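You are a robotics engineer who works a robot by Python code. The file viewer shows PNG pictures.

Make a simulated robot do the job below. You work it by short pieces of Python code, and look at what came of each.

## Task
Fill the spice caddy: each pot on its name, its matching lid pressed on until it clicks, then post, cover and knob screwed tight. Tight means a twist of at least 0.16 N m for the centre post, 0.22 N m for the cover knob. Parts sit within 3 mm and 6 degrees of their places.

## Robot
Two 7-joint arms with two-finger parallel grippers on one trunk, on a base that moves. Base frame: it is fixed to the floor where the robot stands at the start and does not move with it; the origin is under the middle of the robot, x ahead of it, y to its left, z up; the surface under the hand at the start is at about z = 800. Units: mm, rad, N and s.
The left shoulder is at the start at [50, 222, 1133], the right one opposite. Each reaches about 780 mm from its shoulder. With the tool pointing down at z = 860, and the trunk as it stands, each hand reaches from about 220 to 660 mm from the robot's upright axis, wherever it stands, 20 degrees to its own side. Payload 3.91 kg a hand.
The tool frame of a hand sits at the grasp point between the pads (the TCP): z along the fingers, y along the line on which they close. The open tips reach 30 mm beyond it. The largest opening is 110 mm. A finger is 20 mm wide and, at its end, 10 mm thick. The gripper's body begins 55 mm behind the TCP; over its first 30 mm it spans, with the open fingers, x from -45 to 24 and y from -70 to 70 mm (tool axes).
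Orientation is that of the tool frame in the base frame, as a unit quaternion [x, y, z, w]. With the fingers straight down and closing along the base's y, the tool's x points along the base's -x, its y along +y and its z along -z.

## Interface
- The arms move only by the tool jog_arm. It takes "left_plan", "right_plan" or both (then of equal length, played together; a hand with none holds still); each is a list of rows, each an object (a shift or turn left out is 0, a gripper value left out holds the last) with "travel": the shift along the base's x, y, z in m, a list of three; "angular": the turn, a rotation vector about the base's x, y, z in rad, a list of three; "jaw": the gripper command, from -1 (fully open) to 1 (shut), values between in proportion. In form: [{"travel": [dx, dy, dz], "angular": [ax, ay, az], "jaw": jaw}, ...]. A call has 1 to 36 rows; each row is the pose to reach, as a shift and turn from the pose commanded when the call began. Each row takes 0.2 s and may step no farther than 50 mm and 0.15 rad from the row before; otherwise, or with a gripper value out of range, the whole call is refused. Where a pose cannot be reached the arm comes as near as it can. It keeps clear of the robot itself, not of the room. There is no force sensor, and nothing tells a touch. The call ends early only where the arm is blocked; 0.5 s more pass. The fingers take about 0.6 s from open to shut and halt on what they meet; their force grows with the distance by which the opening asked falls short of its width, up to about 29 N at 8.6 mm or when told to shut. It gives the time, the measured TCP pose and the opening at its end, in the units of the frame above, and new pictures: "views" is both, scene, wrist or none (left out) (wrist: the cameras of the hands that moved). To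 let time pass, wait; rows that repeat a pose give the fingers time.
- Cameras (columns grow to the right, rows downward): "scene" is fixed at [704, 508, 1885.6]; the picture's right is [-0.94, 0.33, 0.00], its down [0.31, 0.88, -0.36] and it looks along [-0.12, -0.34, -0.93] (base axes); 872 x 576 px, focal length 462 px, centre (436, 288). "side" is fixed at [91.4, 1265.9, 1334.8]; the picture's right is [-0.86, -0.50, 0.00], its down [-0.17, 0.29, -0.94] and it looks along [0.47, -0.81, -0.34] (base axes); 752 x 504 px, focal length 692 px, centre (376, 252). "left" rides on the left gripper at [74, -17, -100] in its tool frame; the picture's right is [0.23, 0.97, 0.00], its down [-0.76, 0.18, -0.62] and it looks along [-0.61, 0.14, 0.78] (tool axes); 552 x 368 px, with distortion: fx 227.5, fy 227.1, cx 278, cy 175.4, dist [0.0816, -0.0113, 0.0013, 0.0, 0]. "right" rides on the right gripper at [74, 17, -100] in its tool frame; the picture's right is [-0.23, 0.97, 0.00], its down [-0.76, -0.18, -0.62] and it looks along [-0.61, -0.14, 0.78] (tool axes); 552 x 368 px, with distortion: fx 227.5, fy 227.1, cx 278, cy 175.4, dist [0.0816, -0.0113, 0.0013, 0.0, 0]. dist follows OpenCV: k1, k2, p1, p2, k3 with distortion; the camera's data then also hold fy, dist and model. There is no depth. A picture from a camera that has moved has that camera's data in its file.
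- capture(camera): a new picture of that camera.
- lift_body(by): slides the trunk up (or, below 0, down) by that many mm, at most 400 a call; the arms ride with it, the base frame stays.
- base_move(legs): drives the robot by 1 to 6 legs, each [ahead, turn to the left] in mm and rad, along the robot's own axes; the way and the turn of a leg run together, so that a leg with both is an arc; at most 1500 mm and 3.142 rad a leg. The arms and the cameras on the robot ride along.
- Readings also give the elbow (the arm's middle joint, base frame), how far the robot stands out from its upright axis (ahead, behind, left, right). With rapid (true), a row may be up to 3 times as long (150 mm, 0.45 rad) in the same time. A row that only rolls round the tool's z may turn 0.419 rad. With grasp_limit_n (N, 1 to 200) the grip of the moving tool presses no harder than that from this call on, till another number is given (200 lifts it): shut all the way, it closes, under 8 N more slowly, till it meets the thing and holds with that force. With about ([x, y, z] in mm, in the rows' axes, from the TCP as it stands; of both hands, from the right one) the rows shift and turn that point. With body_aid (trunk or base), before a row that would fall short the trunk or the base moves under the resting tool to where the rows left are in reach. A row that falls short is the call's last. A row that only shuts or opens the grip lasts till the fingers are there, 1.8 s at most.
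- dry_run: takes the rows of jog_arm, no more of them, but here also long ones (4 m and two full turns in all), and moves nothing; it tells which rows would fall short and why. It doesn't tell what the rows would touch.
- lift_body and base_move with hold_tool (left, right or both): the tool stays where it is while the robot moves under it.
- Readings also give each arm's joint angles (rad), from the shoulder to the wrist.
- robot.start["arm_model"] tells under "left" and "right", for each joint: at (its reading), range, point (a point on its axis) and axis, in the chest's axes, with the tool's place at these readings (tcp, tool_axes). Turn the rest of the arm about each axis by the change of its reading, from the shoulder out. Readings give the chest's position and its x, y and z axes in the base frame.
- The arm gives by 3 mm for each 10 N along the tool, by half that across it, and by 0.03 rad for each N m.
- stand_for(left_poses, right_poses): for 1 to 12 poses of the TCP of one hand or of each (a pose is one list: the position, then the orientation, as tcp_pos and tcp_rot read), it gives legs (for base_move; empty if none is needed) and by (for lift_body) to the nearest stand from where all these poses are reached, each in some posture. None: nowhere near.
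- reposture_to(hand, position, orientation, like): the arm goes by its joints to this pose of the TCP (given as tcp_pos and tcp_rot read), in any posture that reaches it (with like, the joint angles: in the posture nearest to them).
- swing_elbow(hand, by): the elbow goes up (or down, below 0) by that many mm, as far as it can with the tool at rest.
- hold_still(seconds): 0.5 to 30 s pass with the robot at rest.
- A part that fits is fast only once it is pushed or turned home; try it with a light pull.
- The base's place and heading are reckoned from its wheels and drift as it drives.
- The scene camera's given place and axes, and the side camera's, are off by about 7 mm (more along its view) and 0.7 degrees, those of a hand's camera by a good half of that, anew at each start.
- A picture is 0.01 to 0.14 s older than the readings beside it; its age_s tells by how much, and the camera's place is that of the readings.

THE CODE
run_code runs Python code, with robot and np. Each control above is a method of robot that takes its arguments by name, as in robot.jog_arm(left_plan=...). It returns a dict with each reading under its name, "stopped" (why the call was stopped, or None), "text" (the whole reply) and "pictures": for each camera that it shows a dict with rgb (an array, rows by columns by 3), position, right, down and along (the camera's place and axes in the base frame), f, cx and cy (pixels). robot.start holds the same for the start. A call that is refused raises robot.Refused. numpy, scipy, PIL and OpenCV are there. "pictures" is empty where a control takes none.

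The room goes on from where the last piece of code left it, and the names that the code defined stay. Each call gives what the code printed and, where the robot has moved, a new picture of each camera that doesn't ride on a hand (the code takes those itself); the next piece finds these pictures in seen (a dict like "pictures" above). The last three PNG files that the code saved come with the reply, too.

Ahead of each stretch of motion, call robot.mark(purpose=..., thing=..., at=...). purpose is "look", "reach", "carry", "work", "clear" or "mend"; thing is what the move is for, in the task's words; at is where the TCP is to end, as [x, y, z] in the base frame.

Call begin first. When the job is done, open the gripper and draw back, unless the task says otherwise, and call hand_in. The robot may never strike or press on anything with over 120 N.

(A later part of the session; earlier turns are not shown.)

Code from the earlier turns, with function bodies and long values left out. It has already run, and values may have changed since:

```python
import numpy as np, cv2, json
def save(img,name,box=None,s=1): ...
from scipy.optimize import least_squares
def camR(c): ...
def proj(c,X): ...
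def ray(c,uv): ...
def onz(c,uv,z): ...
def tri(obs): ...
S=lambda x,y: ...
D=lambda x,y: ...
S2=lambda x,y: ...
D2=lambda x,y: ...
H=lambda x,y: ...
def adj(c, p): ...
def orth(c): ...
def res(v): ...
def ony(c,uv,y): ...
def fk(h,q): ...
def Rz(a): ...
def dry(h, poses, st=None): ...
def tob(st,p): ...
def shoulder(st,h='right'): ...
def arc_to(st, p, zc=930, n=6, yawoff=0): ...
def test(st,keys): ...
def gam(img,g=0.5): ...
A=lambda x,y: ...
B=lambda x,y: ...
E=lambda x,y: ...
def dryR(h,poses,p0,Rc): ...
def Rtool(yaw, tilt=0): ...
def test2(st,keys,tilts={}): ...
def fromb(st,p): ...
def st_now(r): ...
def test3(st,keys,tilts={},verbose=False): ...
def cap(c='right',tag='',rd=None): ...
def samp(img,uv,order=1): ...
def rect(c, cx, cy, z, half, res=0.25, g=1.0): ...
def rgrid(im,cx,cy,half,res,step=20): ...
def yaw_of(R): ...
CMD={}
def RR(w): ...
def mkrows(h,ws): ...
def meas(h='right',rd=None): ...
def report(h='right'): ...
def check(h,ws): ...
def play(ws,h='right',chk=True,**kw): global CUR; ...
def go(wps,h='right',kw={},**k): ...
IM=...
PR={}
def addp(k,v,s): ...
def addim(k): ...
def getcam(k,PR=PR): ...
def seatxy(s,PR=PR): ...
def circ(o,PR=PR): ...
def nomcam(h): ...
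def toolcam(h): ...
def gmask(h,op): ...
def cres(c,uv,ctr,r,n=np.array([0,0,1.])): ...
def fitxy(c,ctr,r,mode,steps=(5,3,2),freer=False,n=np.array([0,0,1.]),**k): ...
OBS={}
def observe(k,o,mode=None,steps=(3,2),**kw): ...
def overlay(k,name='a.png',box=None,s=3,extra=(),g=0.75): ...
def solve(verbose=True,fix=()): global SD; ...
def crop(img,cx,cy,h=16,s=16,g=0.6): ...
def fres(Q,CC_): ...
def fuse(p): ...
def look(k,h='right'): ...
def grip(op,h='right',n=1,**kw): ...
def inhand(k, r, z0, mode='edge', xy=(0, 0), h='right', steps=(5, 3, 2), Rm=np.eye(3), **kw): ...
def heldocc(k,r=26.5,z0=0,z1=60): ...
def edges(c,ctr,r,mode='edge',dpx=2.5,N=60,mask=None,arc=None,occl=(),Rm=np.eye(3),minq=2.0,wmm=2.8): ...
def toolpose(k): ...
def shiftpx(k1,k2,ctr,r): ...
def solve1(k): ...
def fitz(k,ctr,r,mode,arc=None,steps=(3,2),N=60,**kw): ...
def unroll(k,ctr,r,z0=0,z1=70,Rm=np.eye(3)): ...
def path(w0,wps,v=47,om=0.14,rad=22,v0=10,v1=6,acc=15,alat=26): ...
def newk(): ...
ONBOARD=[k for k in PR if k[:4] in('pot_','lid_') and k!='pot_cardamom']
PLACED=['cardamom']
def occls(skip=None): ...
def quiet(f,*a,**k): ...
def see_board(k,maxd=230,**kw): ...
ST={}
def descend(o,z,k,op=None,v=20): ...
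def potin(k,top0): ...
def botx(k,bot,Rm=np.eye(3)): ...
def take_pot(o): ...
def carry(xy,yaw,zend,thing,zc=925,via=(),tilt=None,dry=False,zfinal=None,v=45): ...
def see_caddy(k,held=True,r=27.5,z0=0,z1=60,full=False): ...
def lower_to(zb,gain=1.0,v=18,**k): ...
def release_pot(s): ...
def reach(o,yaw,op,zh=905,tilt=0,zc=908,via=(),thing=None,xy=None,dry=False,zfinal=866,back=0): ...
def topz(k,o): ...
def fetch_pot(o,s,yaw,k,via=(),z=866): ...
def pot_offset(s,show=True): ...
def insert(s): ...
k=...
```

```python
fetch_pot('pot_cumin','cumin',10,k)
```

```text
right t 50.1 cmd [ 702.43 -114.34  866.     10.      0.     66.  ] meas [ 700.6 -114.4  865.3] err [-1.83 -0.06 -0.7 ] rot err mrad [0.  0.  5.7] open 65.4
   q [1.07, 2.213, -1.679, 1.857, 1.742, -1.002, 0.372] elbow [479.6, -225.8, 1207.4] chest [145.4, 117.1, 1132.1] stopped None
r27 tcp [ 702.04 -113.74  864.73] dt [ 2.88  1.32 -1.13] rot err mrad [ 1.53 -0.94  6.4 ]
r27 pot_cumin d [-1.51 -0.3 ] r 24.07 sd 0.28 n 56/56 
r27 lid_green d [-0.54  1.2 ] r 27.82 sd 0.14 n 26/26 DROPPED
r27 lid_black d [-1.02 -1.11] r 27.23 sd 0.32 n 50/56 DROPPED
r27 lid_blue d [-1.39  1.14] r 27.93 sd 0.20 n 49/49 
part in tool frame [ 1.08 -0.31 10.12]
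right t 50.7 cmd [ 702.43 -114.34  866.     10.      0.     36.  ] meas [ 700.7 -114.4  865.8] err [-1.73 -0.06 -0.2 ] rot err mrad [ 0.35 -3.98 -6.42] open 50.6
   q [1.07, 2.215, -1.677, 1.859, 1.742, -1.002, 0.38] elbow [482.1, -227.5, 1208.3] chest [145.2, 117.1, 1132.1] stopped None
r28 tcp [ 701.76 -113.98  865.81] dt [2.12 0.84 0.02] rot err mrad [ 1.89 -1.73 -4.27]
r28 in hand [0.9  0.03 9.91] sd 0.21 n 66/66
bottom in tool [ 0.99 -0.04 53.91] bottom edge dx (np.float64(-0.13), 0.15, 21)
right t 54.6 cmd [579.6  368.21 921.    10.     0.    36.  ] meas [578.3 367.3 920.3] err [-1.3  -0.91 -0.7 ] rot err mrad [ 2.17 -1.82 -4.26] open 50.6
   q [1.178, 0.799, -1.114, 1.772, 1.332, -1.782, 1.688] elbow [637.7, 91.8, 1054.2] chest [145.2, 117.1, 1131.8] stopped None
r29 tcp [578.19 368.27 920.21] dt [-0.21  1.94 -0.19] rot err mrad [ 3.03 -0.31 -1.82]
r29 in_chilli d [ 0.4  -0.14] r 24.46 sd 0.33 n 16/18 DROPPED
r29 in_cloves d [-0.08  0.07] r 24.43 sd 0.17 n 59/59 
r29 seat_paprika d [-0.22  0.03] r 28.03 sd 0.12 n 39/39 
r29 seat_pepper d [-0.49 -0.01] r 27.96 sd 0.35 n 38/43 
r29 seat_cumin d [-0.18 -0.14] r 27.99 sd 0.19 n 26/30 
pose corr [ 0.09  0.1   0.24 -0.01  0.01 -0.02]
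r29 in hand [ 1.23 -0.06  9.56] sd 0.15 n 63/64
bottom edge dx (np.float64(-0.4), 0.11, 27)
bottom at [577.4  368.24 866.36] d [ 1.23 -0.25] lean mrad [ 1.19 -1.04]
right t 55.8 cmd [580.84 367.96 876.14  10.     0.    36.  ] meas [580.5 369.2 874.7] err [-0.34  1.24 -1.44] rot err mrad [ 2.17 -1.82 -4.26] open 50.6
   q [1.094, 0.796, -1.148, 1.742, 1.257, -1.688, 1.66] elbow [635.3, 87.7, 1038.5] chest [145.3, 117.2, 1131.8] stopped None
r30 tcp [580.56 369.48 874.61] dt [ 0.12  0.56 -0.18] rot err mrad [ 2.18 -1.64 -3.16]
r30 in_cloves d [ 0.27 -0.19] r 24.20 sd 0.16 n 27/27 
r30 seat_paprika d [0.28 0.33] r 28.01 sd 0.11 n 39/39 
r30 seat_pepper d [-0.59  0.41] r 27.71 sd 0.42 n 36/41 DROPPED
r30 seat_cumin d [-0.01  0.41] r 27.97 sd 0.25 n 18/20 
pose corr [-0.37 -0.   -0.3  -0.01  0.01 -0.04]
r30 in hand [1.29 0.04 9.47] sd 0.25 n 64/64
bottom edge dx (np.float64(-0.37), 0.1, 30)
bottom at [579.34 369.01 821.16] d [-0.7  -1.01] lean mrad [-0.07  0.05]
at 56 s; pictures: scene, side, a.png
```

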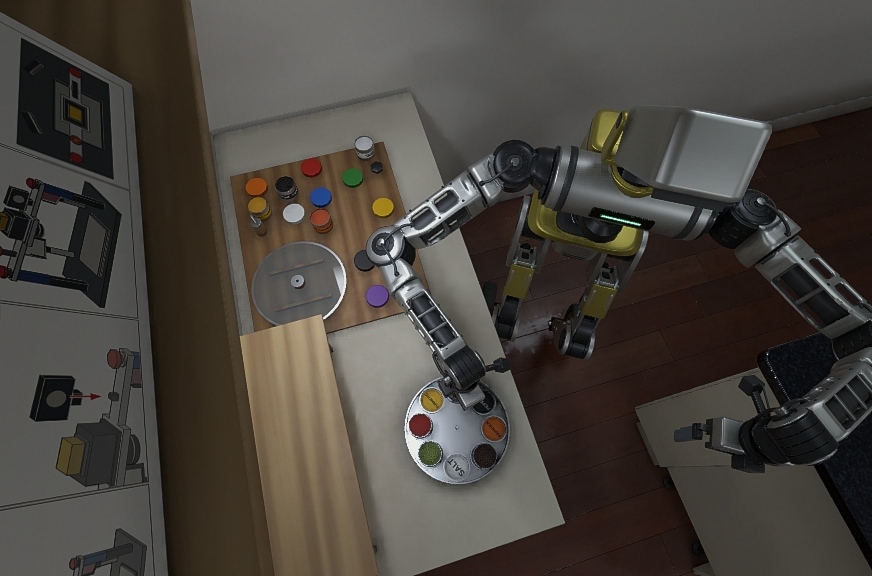

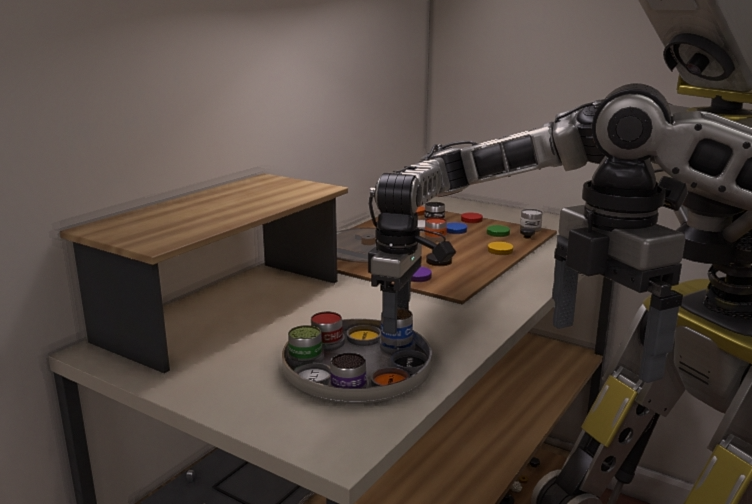

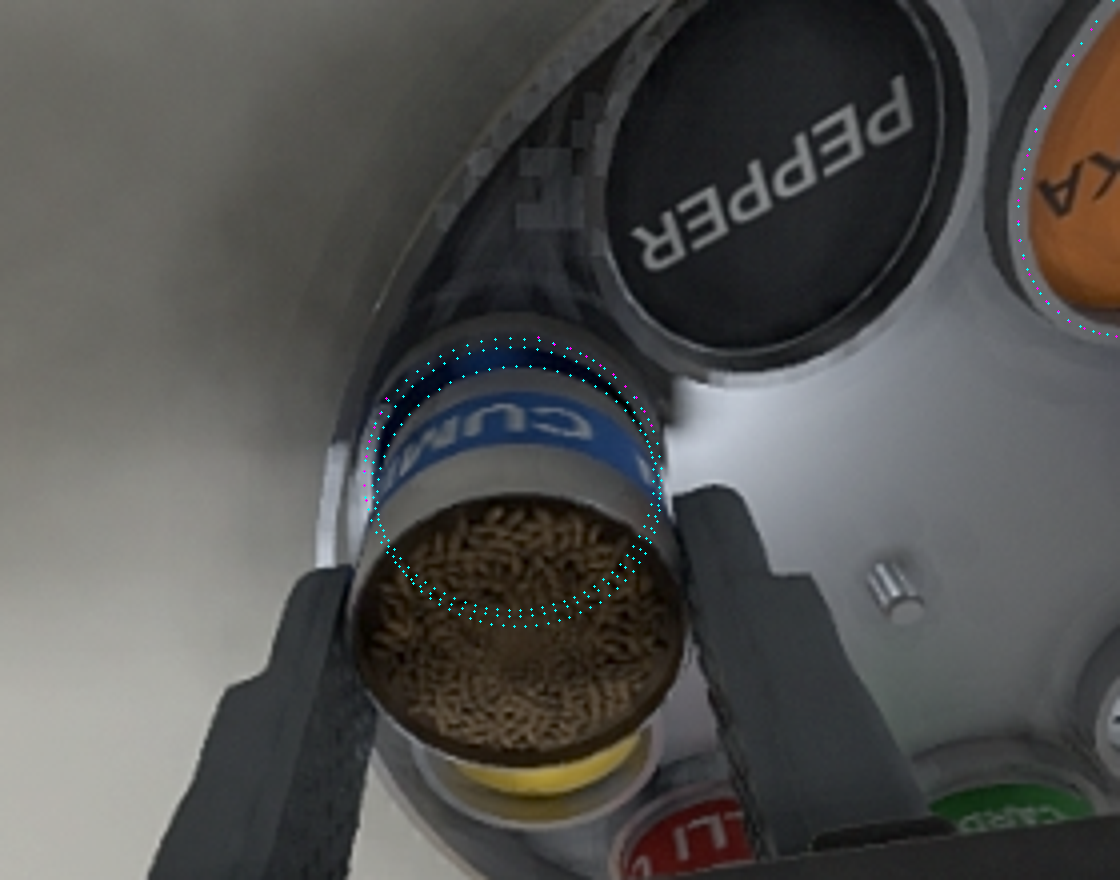

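```python
if insert('cumin'):
    release_pot('cumin')
    k=reach('pot_paprika',25,66)
```

```text
right t 56.8 cmd [580.14 366.95 862.53  10.     0.    36.  ] meas [579.2 367.8 860.8] err [-0.94  0.85 -1.73] rot err mrad [ 2.17 -1.82 -6.26] open 50.6
   q [1.068, 0.798, -1.157, 1.738, 1.236, -1.662, 1.656] elbow [634.5, 86.2, 1033.7] chest [145.2, 117.1, 1131.9] stopped None
r31 tcp [579.2  368.53 861.25] dt [-0.01  1.46  0.9 ] rot err mrad [ 1.64 -1.44 -3.73]
r31 seat_turmeric d [-1.03  1.01] r 27.96 sd 0.11 n 28/28 
r31 in_cloves d [-0.98  0.24] r 24.44 sd 0.10 n 19/19 DROPPED
r31 seat_paprika d [-0.62  0.75] r 27.93 sd 0.08 n 38/38 
r31 seat_pepper d [-0.82  0.94] r 27.91 sd 0.30 n 28/31 
r31 seat_cumin d [1.79 0.62] r 27.98 sd 0.16 n 15/15 
pose corr [-0.98  0.38 -0.18 -0.03 -0.04  0.05]
r31 in hand [1.29 0.07 9.42] sd 0.27 n 64/64
bottom edge dx (np.float64(1.04), 0.21, 25)
bottom at [578.31 367.31 808.01] d [0.32 0.69] lean mrad [-0.24  0.34]
height above floor 0.25406883196626495
right t 57.4 cmd [580.14 366.95 862.53  10.     0.    62.  ] meas [579.2 367.9 860.8] err [-0.94  0.95 -1.73] rot err mrad [ 0.17 -1.99 -4.26] open 61.5
   q [1.068, 0.798, -1.157, 1.738, 1.236, -1.662, 1.656] elbow [634.5, 86.2, 1033.7] chest [145.2, 117.1, 1131.8] stopped None
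r32 tcp [579.17 368.6  861.26] dt [-0.07  1.41  0.93] rot err mrad [ 1.9  -1.8  -3.41]
r32 seat_turmeric d [-0.77  0.99] r 27.95 sd 0.24 n 39/39 
r32 in_cloves d [-0.81  0.54] r 24.44 sd 0.13 n 19/19 DROPPED
r32 seat_paprika d [-0.57  0.93] r 27.99 sd 0.08 n 38/38 
r32 seat_pepper d [-0.72  0.97] r 27.96 sd 0.23 n 28/32 
r32 in_cumin d [-0.74  0.42] r 24.47 sd 0.28 n 49/50 
pose corr [-0.66  0.51  0.49 -0.02 -0.03 -0.05]
caddy [608.1  445.71 -65.78] +- [0.13 0.13 0.04]
cgeo [ 82.88 815.24  27.97 827.   117.  ] +- [0.07 0.77 0.02 8.   4.  ]
igeo [851.56] +- [0.77]
in_cumin [578.54 367.72] +- [0.22 0.2 ]
off seat [-0.16 -0.5 ]
right t 61.6 cmd [ 767.07 -154.69  905.     25.      0.     66.  ] meas [ 766.5 -154.4  905.9] err [-0.57  0.29  0.9 ] rot err mrad [ 3.04  4.77 -5.07] open 66.1
   q [0.99, 2.129, -1.536, 1.517, 1.929, -1.141, -0.145] elbow [507.7, -211.9, 1207.8] chest [145.2, 117.0, 1132.4] stopped None
r33 tcp [ 766.49 -154.08  905.77] dt [-0.02  0.63 -0.27] rot err mrad [ 2.81  4.23 -3.37]
r33 pot_pepper d [ 0.3  -2.12] r 24.48 sd 0.17 n 60/60 
r33 pot_paprika d [-0.23 -1.95] r 24.49 sd 0.30 n 60/60 
r33 lid_red d [ 0.2  -2.45] r 27.85 sd 0.31 n 26/26 DROPPED
r33 lid_black d [-0.52 -0.76] r 27.53 sd 0.38 n 34/36 
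r33 lid_blue d [-0.08 -2.27] r 28.14 sd 0.29 n 55/60 
r33 lid_white d [-1.51 -0.59] r 27.82 sd 0.16 n 21/21 DROPPED
r33 lid_orange d [ 0.26 -1.1 ] r 28.18 sd 0.21 n 49/49 
part in tool frame [ 0.94 -2.45 49.66] seen
at 62 s; pictures: scene, side, a.png, b.png
```

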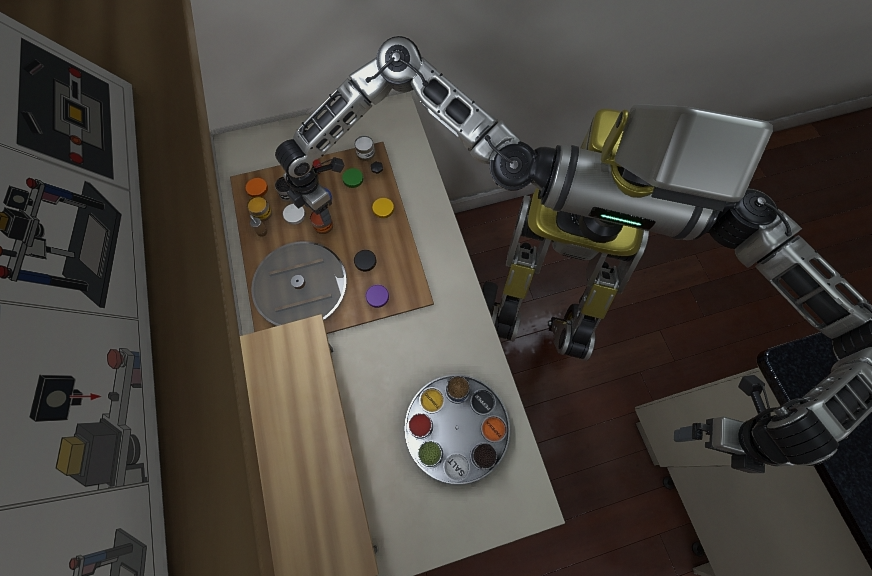

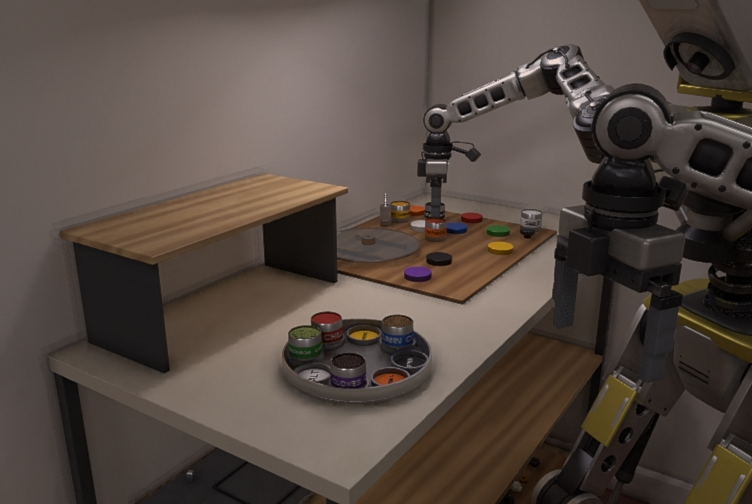

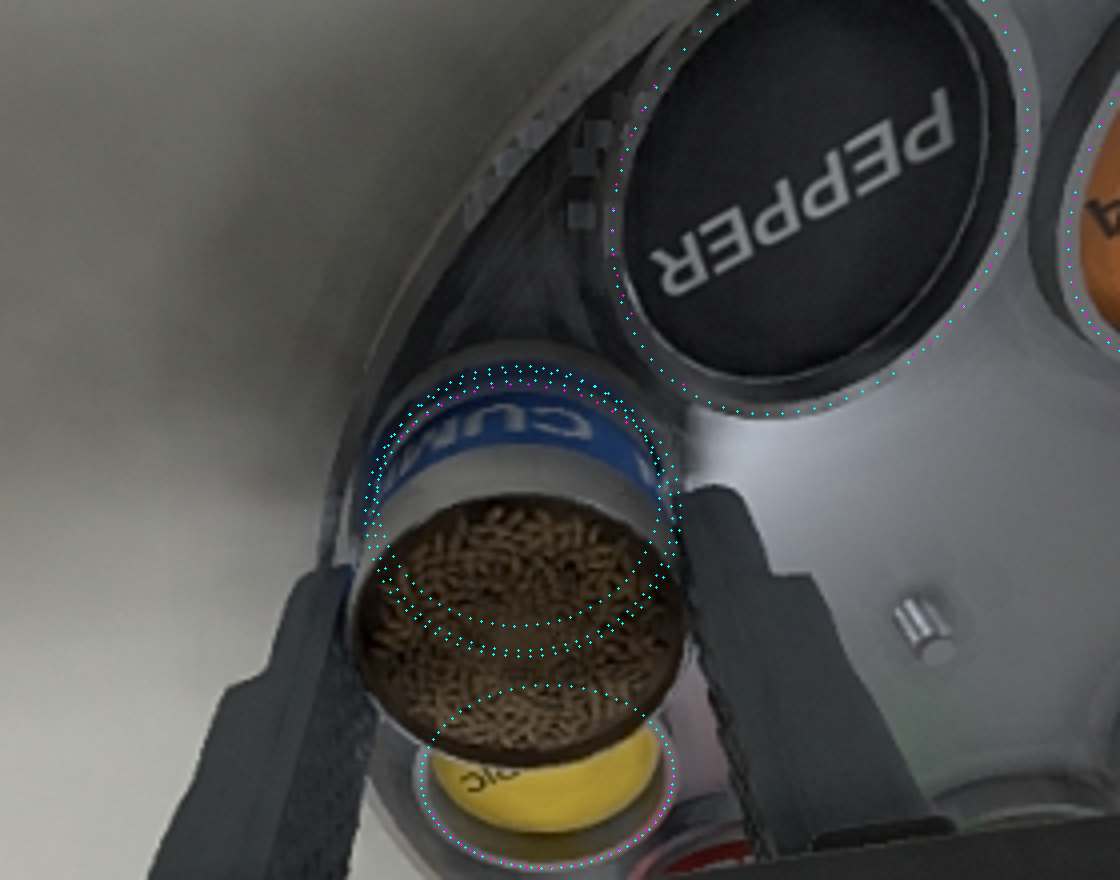

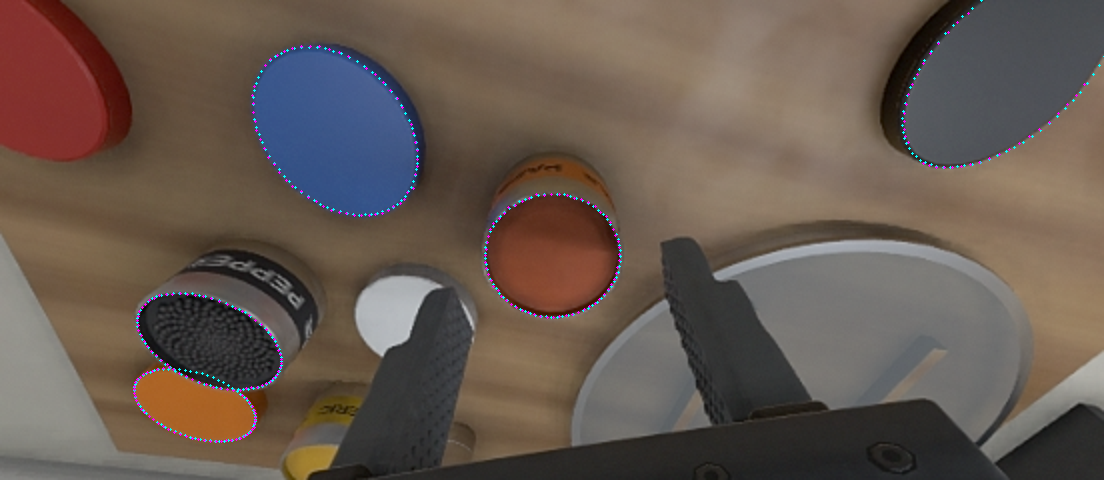

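```python
def prune():
    for (kk,o) in list(OBS):
        if o.startswith('seat_') and 'cmd' in IM[kk] and np.linalg.norm(IM[kk]['tcp'][:2]-seatxy(o[5:]))<8 and IM[kk]['tcp'][2]<868 and o!='seat_cardamom': OBS.pop((kk,o))
_solve1=solve1
def solve1(k): prune(); _solve1(k)
prune(); solve(False)
fetch_pot('pot_paprika','paprika',69,k)
```

```text
right t 62.6 cmd [ 767.01 -156.39  866.     25.      0.     66.  ] meas [ 766.2 -155.1  865.7] err [-0.81  1.29 -0.3 ] rot err mrad [ 1.3  -5.86  5.13] open 66.1
   q [1.009, 2.073, -1.653, 1.492, 1.925, -1.026, -0.157] elbow [519.0, -207.0, 1199.0] chest [145.3, 117.0, 1132.4] stopped None
r34 tcp [ 766.48 -154.99  866.14] dt [0.56 0.23 0.89] rot err mrad [ 1.09 -3.67  4.25]
r34 pot_pepper d [-0.25 -0.68] r 24.46 sd 0.15 n 60/60 
r34 pot_paprika d [-0.21 -0.45] r 24.45 sd 0.29 n 57/57 
r34 lid_black d [-0.57  0.64] r 27.83 sd 0.41 n 22/24 DROPPED
r34 lid_blue d [-0.26 -0.38] r 28.18 sd 0.18 n 57/60 
r34 lid_white d [-1.75  0.51] r 27.83 sd 0.28 n 17/19 DROPPED
r34 lid_orange d [-0.16 -0.49] r 28.25 sd 0.19 n 39/39 
part in tool frame [ 0.31 -0.72 10.56]
right t 63.2 cmd [ 767.01 -156.39  866.     25.      0.     36.  ] meas [ 766.2 -155.1  865.8] err [-0.81  1.29 -0.2 ] rot err mrad [ 1.3  -5.86  5.13] open 50.1
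   q [1.007, 2.075, -1.653, 1.492, 1.925, -1.026, -0.157] elbow [519.0, -207.0, 1199.0] chest [145.2, 117.0, 1132.4] stopped None
r35 tcp [ 766.51 -154.99  866.22] dt [0.61 0.22 0.83] rot err mrad [ 1.01 -4.25  4.29]
r35 in hand [ 0.34 -0.07 10.8 ] sd 0.29 n 63/63
bottom in tool [ 0.53 -0.03 54.8 ] bottom edge dx (np.float64(0.03), 0.08, 30)
right t 67.8 cmd [530.75 475.7  921.    69.     0.    36.  ] meas [529.7 476.6 920.8] err [-1.05  0.9  -0.2 ] rot err mrad [ 1.13 -1.65 -3.31] open 50.1
   q [1.258, 0.403, -1.157, 1.384, 1.225, -1.787, 0.654] elbow [591.2, 201.9, 1055.2] chest [144.8, 117.3, 1132.9] stopped None
r36 tcp [529.41 477.68 921.19] dt [-0.59  2.16  0.77] rot err mrad [ 2.46 -2.75 -0.46]
r36 seat_turmeric d [0.55 0.25] r 28.15 sd 0.10 n 46/46 
r36 in_chilli d [1.12 0.84] r 24.69 sd 0.20 n 54/58 
r36 in_cardamom d [0.99 0.84] r 25.04 sd 0.37 n 40/43 DROPPED
r36 seat_paprika d [-0.23  0.89] r 27.98 sd 0.24 n 27/30 
r36 seat_pepper d [-0.07  0.46] r 28.16 sd 0.29 n 39/40 
r36 in_cumin d [0.86 0.21] r 24.42 sd 0.12 n 33/34 
pose corr [-0.34 -0.93  0.81  0.   -0.04  0.02]
r36 in hand [ 0.7   0.14 10.27] sd 0.45 n 60/61
bottom edge dx (np.float64(-0.17), 0.11, 29)
bottom at [529.45 476.68 865.43] d [ 1.13 -1.48] lean mrad [-0.63  1.47]
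right t 69.1 cmd [531.88 474.22 877.07  69.     0.    36.  ] meas [530.4 475.9 877. ] err [-1.48  1.68 -0.07] rot err mrad [ 1.13 -1.65 -3.31] open 50.1
   q [1.185, 0.407, -1.185, 1.368, 1.173, -1.709, 0.637] elbow [588.7, 193.7, 1034.6] chest [144.8, 117.2, 1132.9] stopped None
r37 tcp [529.78 476.11 876.36] dt [-1.23  0.41 -1.29] rot err mrad [-0.59 -1.18  0.94]
r37 seat_turmeric d [-1.26  0.42] r 27.97 sd 0.22 n 29/29 
r37 in_chilli d [-2.06  0.92] r 24.46 sd 0.24 n 57/59 
r37 in_cardamom d [-2.53 -0.47] r 24.46 sd 0.26 n 24/31 
r37 seat_paprika d [-1.18  0.16] r 27.98 sd 0.21 n 22/22 
r37 seat_pepper d [-0.99  0.2 ] r 27.96 sd 0.18 n 41/43 
r37 in_cumin d [-0.61  0.59] r 24.21 sd 0.13 n 31/31 
pose corr [-0.51  0.28 -0.23 -0.09 -0.11  0.05]
r37 in hand [ 0.29 -0.13 10.95] sd 0.34 n 61/62
bottom edge dx (np.float64(-0.03), 0.1, 30)
bottom at [530.54 475.27 821.96] d [ 0.04 -0.07] lean mrad [-0.54  3.47]
at 69 s; pictures: scene, side, a.png
```

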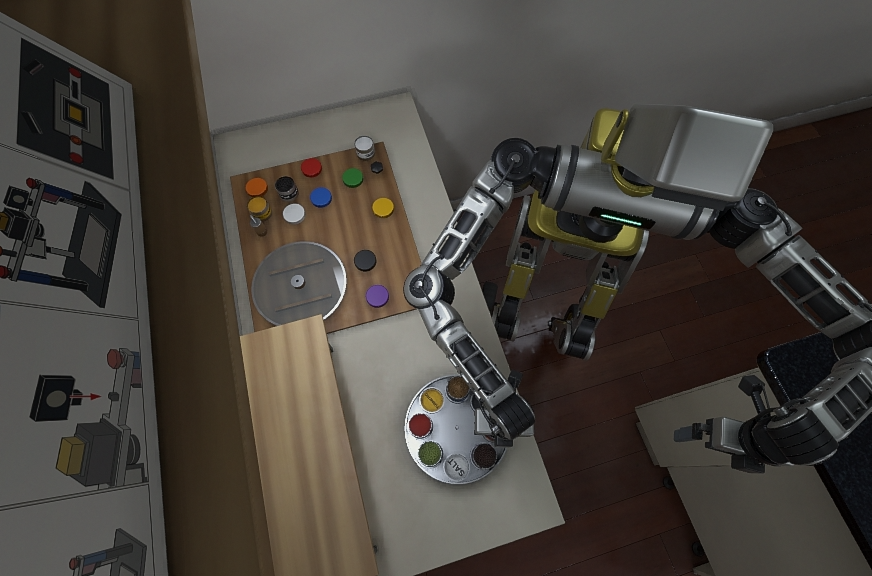

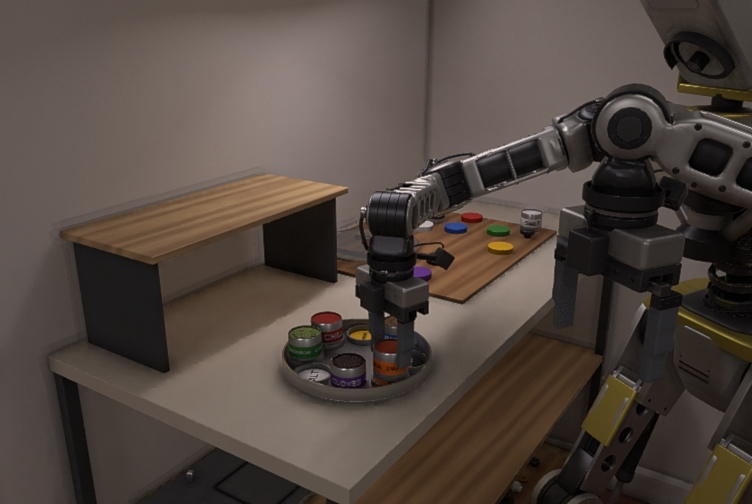

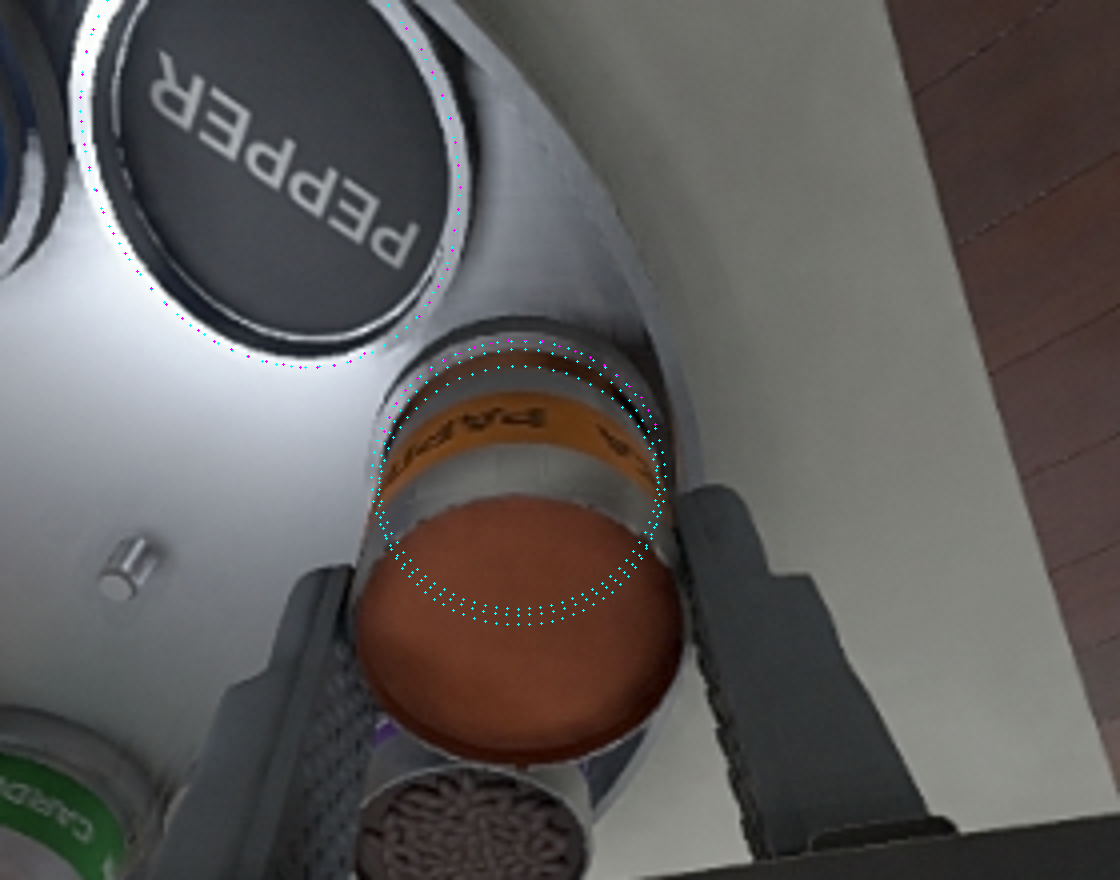

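```python
if insert('paprika'):
    release_pot('paprika')
    k=reach('pot_pepper',20,66)
```

```text
right t 70.3 cmd [531.92 474.15 862.52  69.     0.    36.  ] meas [532.2 474.8 862.1] err [ 0.28  0.65 -0.42] rot err mrad [ 2.78 -0.52 -3.31] open 50.1
   q [1.161, 0.407, -1.192, 1.358, 1.155, -1.679, 0.628] elbow [588.3, 194.2, 1028.3] chest [144.7, 117.3, 1132.9] stopped None
r38 tcp [531.77 475.33 862.08] dt [-0.85  1.07 -0.05] rot err mrad [ 3.4  -3.28 -0.17]
r38 seat_turmeric d [-0.12 -0.26] r 27.99 sd 0.26 n 24/24 
r38 in_chilli d [-0.64  0.08] r 24.52 sd 0.20 n 42/43 
r38 in_cardamom d [ 0.19 -0.3 ] r 24.48 sd 0.51 n 14/20 DROPPED
r38 in_cloves d [ 0.22 -0.36] r 24.48 sd 0.17 n 17/17 DROPPED
r38 seat_paprika d [-0.08 -0.29] r 27.99 sd 0.29 n 20/21 
r38 seat_pepper d [ 0.18 -0.31] r 27.96 sd 0.18 n 40/44 
r38 in_cumin d [ 0.34 -0.21] r 24.32 sd 0.13 n 26/26 
pose corr [ 0.56  0.16 -0.09 -0.05 -0.07  0.02]
r38 in hand [ 0.22 -0.16 11.04] sd 0.30 n 62/65
bottom edge dx (np.float64(1.48), 0.21, 25)
bottom at [531.66 475.43 807.39] d [-1.07 -0.23] lean mrad [-1.96 -0.05]
height above floor -0.22173435094885008
right t 70.8 cmd [531.92 474.15 862.52  69.     0.    62.  ] meas [532.3 474.7 862.1] err [ 0.38  0.55 -0.42] rot err mrad [ 2.78 -0.52 -3.31] open 62.3
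   q [1.161, 0.407, -1.192, 1.358, 1.155, -1.679, 0.628] elbow [588.3, 194.2, 1028.3] chest [144.7, 117.2, 1132.9] stopped None
r39 tcp [531.87 475.23 862.02] dt [-0.87  1.06 -0.16] rot err mrad [ 3.39 -3.03 -0.35]
r39 seat_turmeric d [0.88 0.2 ] r 27.99 sd 0.30 n 24/24 
r39 in_chilli d [0.56 0.91] r 24.56 sd 0.24 n 42/44 
r39 in_cardamom d [ 0.53 -0.32] r 24.46 sd 0.48 n 13/19 DROPPED
r39 in_cloves d [0.83 0.53] r 24.47 sd 0.14 n 20/21 DROPPED
r39 in_paprika d [ 1.08 -0.49] r 24.38 sd 0.34 n 48/52 
r39 seat_pepper d [0.72 0.22] r 28.06 sd 0.23 n 41/44 
r39 in_cumin d [1.22 0.17] r 24.43 sd 0.13 n 28/28 
pose corr [ 0.85 -0.38 -0.54 -0.02 -0.05  0.08]
caddy [608.02 445.73 -65.85] +- [0.12 0.13 0.03]
cgeo [ 82.89 815.37  27.99 827.   117.  ] +- [0.06 0.77 0.02 8.   4.  ]
igeo [851.49] +- [0.77]
in_paprika [531.07 474.51] +- [0.2 0.2]
off seat [ 0.52 -0.73]
right t 75.9 cmd [ 831.8  -281.88  905.     20.      0.     66.  ] meas [ 830.4 -282.   905.6] err [-1.4  -0.12  0.6 ] rot err mrad [-2.32  1.62  2.59] open 65.7
   q [1.094, 1.827, -1.751, 0.609, 2.178, -1.325, -0.686] elbow [571.3, -171.8, 1153.9] chest [144.7, 117.1, 1132.1] stopped None
r40 tcp [ 830.52 -281.72  904.81] dt [ 0.25  0.56 -1.58] rot err mrad [-2.92  3.37  5.06]
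r40 pot_pepper d [ 0.01 -1.05] r 24.49 sd 0.19 n 60/60 
r40 pot_turmeric d [ 0.9  -2.79] r 24.48 sd 0.34 n 28/34 DROPPED
r40 lid_red d [ 0.34 -1.58] r 27.89 sd 0.48 n 18/19 DROPPED
r40 lid_blue d [ 0.11 -1.31] r 27.47 sd 0.09 n 27/27 DROPPED
r40 lid_white d [-1.16 -0.22] r 27.95 sd 0.27 n 38/38 
r40 lid_orange d [ 0.42 -1.37] r 27.91 sd 0.19 n 25/25 DROPPED
part in tool frame [-1.   -1.44 49.56] seen
at 76 s; pictures: scene, side, a.png, b.png
```

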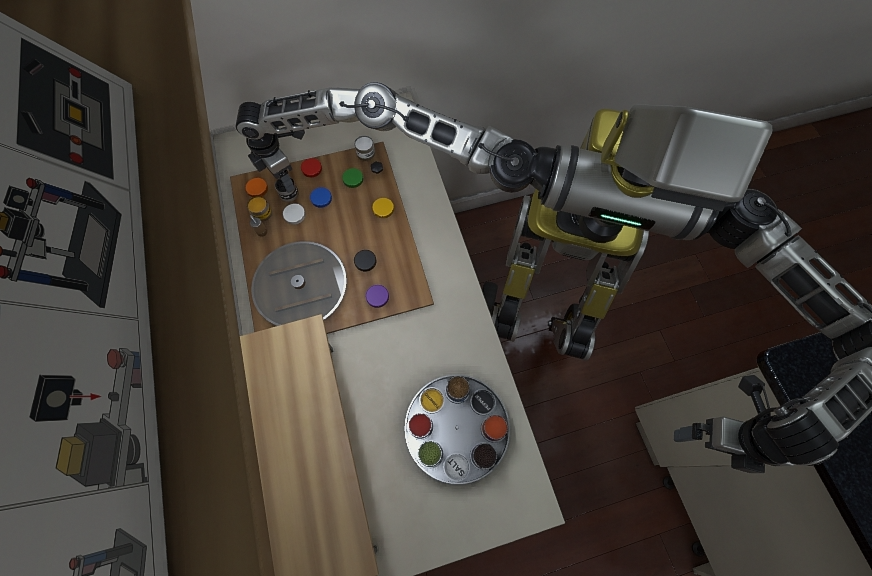

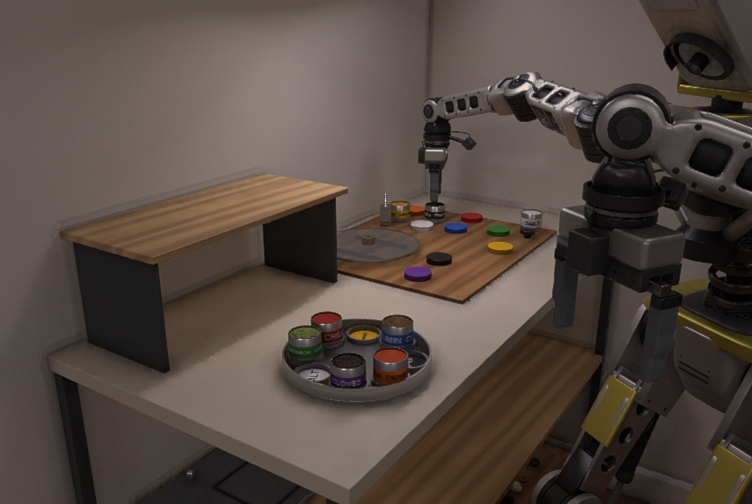

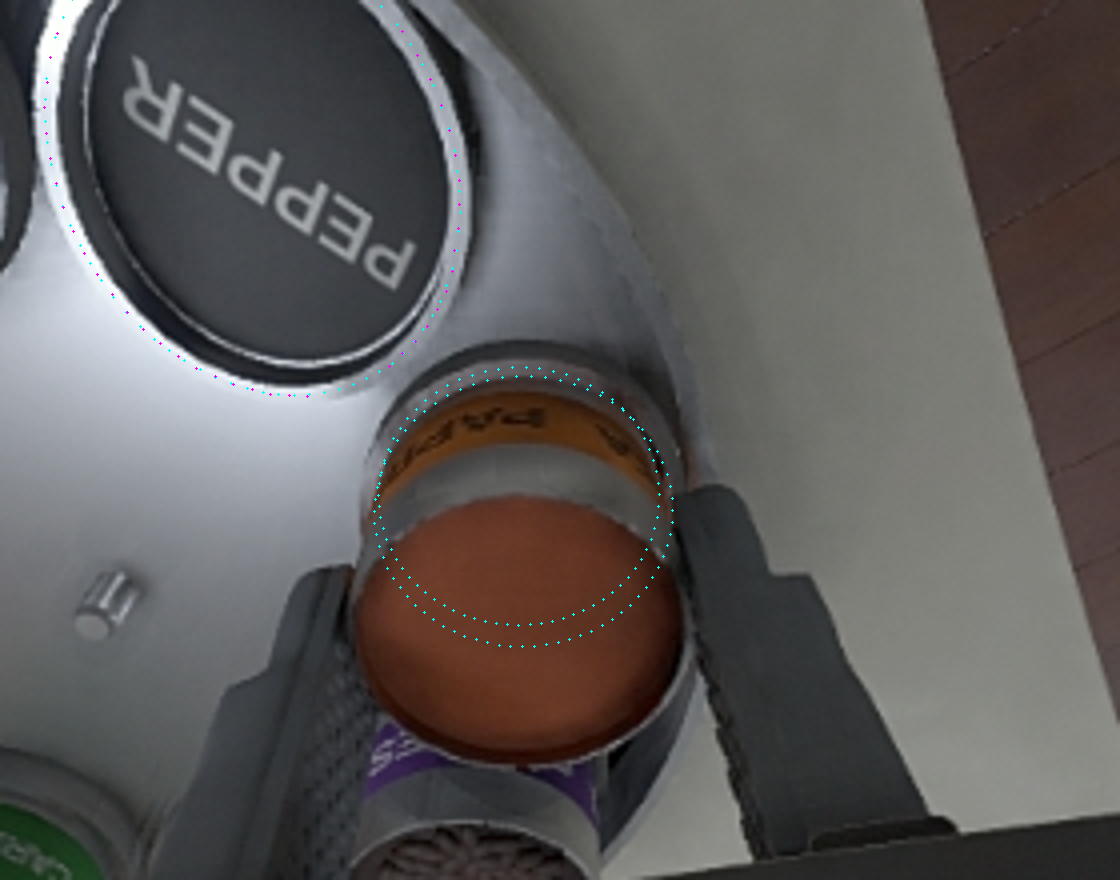

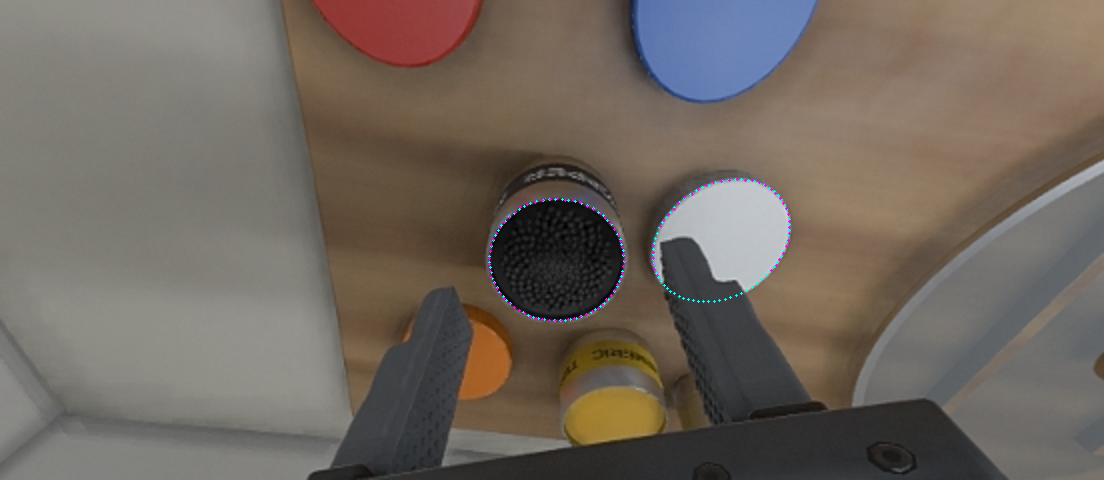

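```python
fetch_pot('pot_pepper','pepper',112,k)
```

```text
right t 76.8 cmd [ 832.61 -282.71  866.     20.      0.     66.  ] meas [ 831.  -281.5  866.4] err [-1.61  1.21  0.4 ] rot err mrad [-2.32  1.62  2.59] open 65.7
   q [1.206, 1.761, -2.028, 0.559, 2.328, -1.237, -0.733] elbow [576.2, -165.8, 1136.6] chest [144.8, 117.1, 1132.1] stopped None
r41 tcp [ 830.8  -281.09  866.09] dt [-0.4   0.83 -0.63] rot err mrad [-2.53  2.69  6.73]
r41 pot_pepper d [-0.13 -0.26] r 24.45 sd 0.19 n 55/56 
r41 lid_red d [ 0.68 -1.39] r 27.90 sd 0.11 n 12/14 DROPPED
r41 lid_blue d [ 0.32 -0.51] r 27.36 sd 0.11 n 29/29 DROPPED
r41 lid_white d [-0.27 -0.2 ] r 27.94 sd 0.16 n 26/26 DROPPED
r41 lid_orange d [-0.11 -0.18] r 27.92 sd 0.13 n 21/23 DROPPED
part in tool frame [-0.58 -1.7  11.07]
right t 77.8 cmd [ 832.61 -282.71  866.     20.      0.     36.  ] meas [ 831.1 -281.4  866.6] err [-1.51  1.31  0.6 ] rot err mrad [-2.66  3.59 -3.31] open 50.4
   q [1.206, 1.761, -2.026, 0.559, 2.328, -1.239, -0.724] elbow [576.2, -165.8, 1136.6] chest [144.8, 117.1, 1132.1] stopped None
r42 tcp [ 830.66 -281.08  866.09] dt [-0.87  0.63 -1.03] rot err mrad [-2.3   1.42 -4.17]
r42 in hand [-0.86 -0.1  10.8 ] sd 0.23 n 66/67
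bottom in tool [-0.96 -0.03 54.8 ] bottom edge dx (np.float64(0.02), 0.1, 24)
right t 82.8 cmd [532.69 410.94 921.   112.     0.    36.  ] meas [531.6 410.3 921.6] err [-1.09 -0.64  0.6 ] rot err mrad [ 1.12  1.66 -4.16] open 50.4
   q [1.208, 0.621, -1.155, 1.703, 1.3, -1.796, 0.014] elbow [621.1, 138.6, 1051.9] chest [145.9, 116.8, 1133.8] stopped None
r43 tcp [531.56 411.02 922.05] dt [-0.09  1.43  0.91] rot err mrad [ 0.17 -0.28 -3.77]
r43 seat_turmeric d [0.68 1.15] r 28.05 sd 0.16 n 31/31 
r43 in_chilli d [1.1  1.31] r 24.61 sd 0.28 n 55/58 
r43 in_cardamom d [1.21 1.88] r 25.12 sd 0.41 n 47/53 DROPPED
r43 seat_pepper d [-0.06  1.16] r 27.97 sd 0.17 n 29/29 
r43 in_cumin d [0.32 1.2 ] r 24.46 sd 0.12 n 50/50 
pose corr [ 0.22 -1.1   0.11  0.04  0.03  0.01]
r43 in hand [-1.11  0.06 11.04] sd 0.23 n 66/67
bottom edge dx (np.float64(0.1), 0.07, 26)
bottom at [531.01 410.9  866.32] d [1.35 0.93] lean mrad [ 2.5  -0.83]
right t 83.8 cmd [534.03 411.87 876.18 112.     0.    36.  ] meas [533.3 412.7 876.4] err [-0.73  0.83  0.22] rot err mrad [ 1.12  1.66 -6.93] open 50.4
   q [1.134, 0.616, -1.192, 1.667, 1.227, -1.709, -0.016] elbow [618.0, 137.9, 1032.6] chest [146.0, 116.8, 1133.8] stopped None
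r44 tcp [533.37 413.31 876.75] dt [0.14 1.22 0.69] rot err mrad [ 1.11  0.91 -3.05]
r44 seat_turmeric d [-1.19 -0.13] r 27.83 sd 0.14 n 26/26 
r44 in_chilli d [-1.89 -0.85] r 24.44 sd 0.38 n 32/32 
r44 in_cardamom d [-2.02 -1.33] r 24.69 sd 0.37 n 46/55 
r44 seat_pepper d [-0.45 -0.2 ] r 27.97 sd 0.19 n 22/23 
r44 in_cumin d [-0.69 -0.  ] r 24.13 sd 0.13 n 48/49 
pose corr [-0.35  0.6  -1.18  0.   -0.02 -0.  ]
r44 in hand [-1.3  -0.06 11.4 ] sd 0.16 n 67/67
bottom edge dx (np.float64(0.11), 0.1, 28)
bottom at [533.42 414.07 822.94] d [-1.07 -2.23] lean mrad [ 2.92 -2.44]
at 84 s; pictures: scene, side, a.png
```

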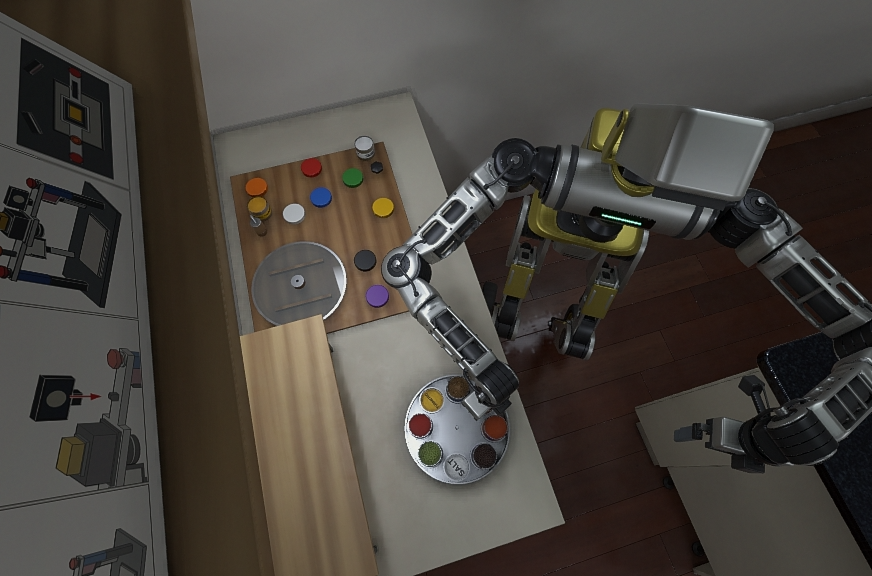

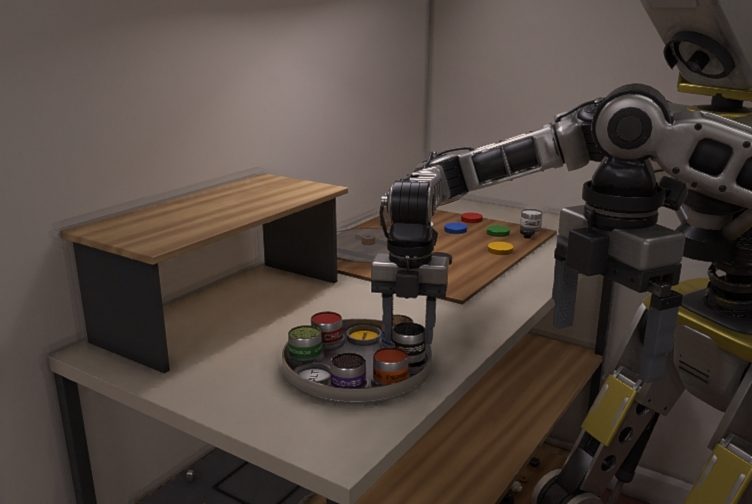

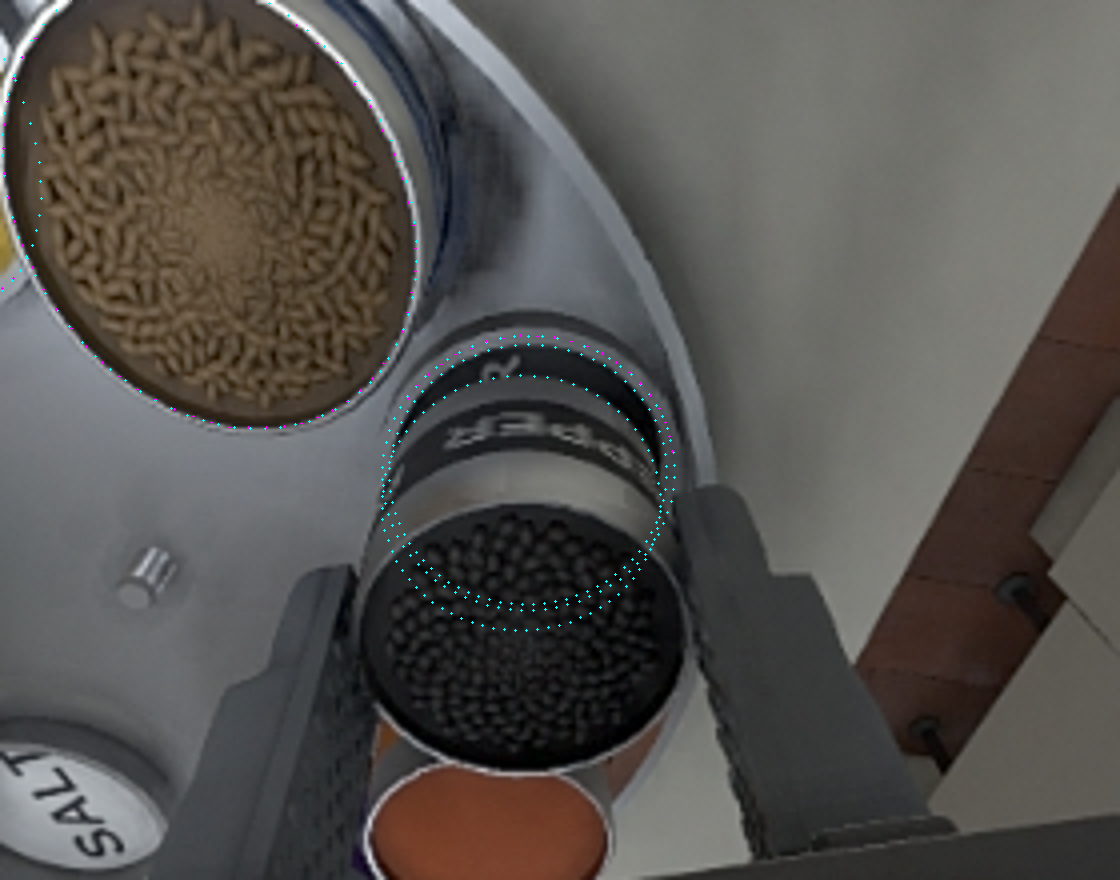

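```python
def nudge(s,zb,gain=0.75):
    w=CMD['right'].copy(); w[:2]+=gain*ST['d']; dz=zb-ST['B'][2]; a=w.copy(); a[2]+=dz*.5; w[2]+=dz
    play([a,w]); pot_offset(s)
nudge('pepper',819.0)
```

```text
right t 84.5 cmd [533.23 410.19 872.24 112.     0.    36.  ] meas [533.6 411.4 872.4] err [0.37 1.21 0.16] rot err mrad [ 1.12  1.66 -6.93] open 50.4
   q [1.124, 0.62, -1.196, 1.672, 1.222, -1.702, -0.016] elbow [615.8, 133.9, 1033.0] chest [146.0, 116.8, 1133.8] stopped None
r45 tcp [533.44 411.23 872.42] dt [-0.31 -0.34  0.04] rot err mrad [ 1.53  2.48 -3.13]
r45 seat_turmeric d [-0.38  0.29] r 27.87 sd 0.12 n 29/29 
r45 in_chilli d [-1.38 -0.18] r 24.12 sd 0.29 n 29/29 
r45 in_cardamom d [-1.02 -0.5 ] r 24.70 sd 0.39 n 48/54 
r45 seat_pepper d [0.01 0.25] r 27.99 sd 0.16 n 15/15 
r45 in_cumin d [0.12 0.41] r 24.24 sd 0.10 n 53/53 
pose corr [ 0.33  0.2  -1.04  0.   -0.03  0.02]
r45 in hand [-1.32 -0.06 11.43] sd 0.16 n 67/67
bottom edge dx (np.float64(1.36), 0.4, 30)
bottom at [532.71 411.88 818.25] d [-0.35 -0.05] lean mrad [ 4.56 -2.88]
at 85 s; pictures: scene, side, a.png
```

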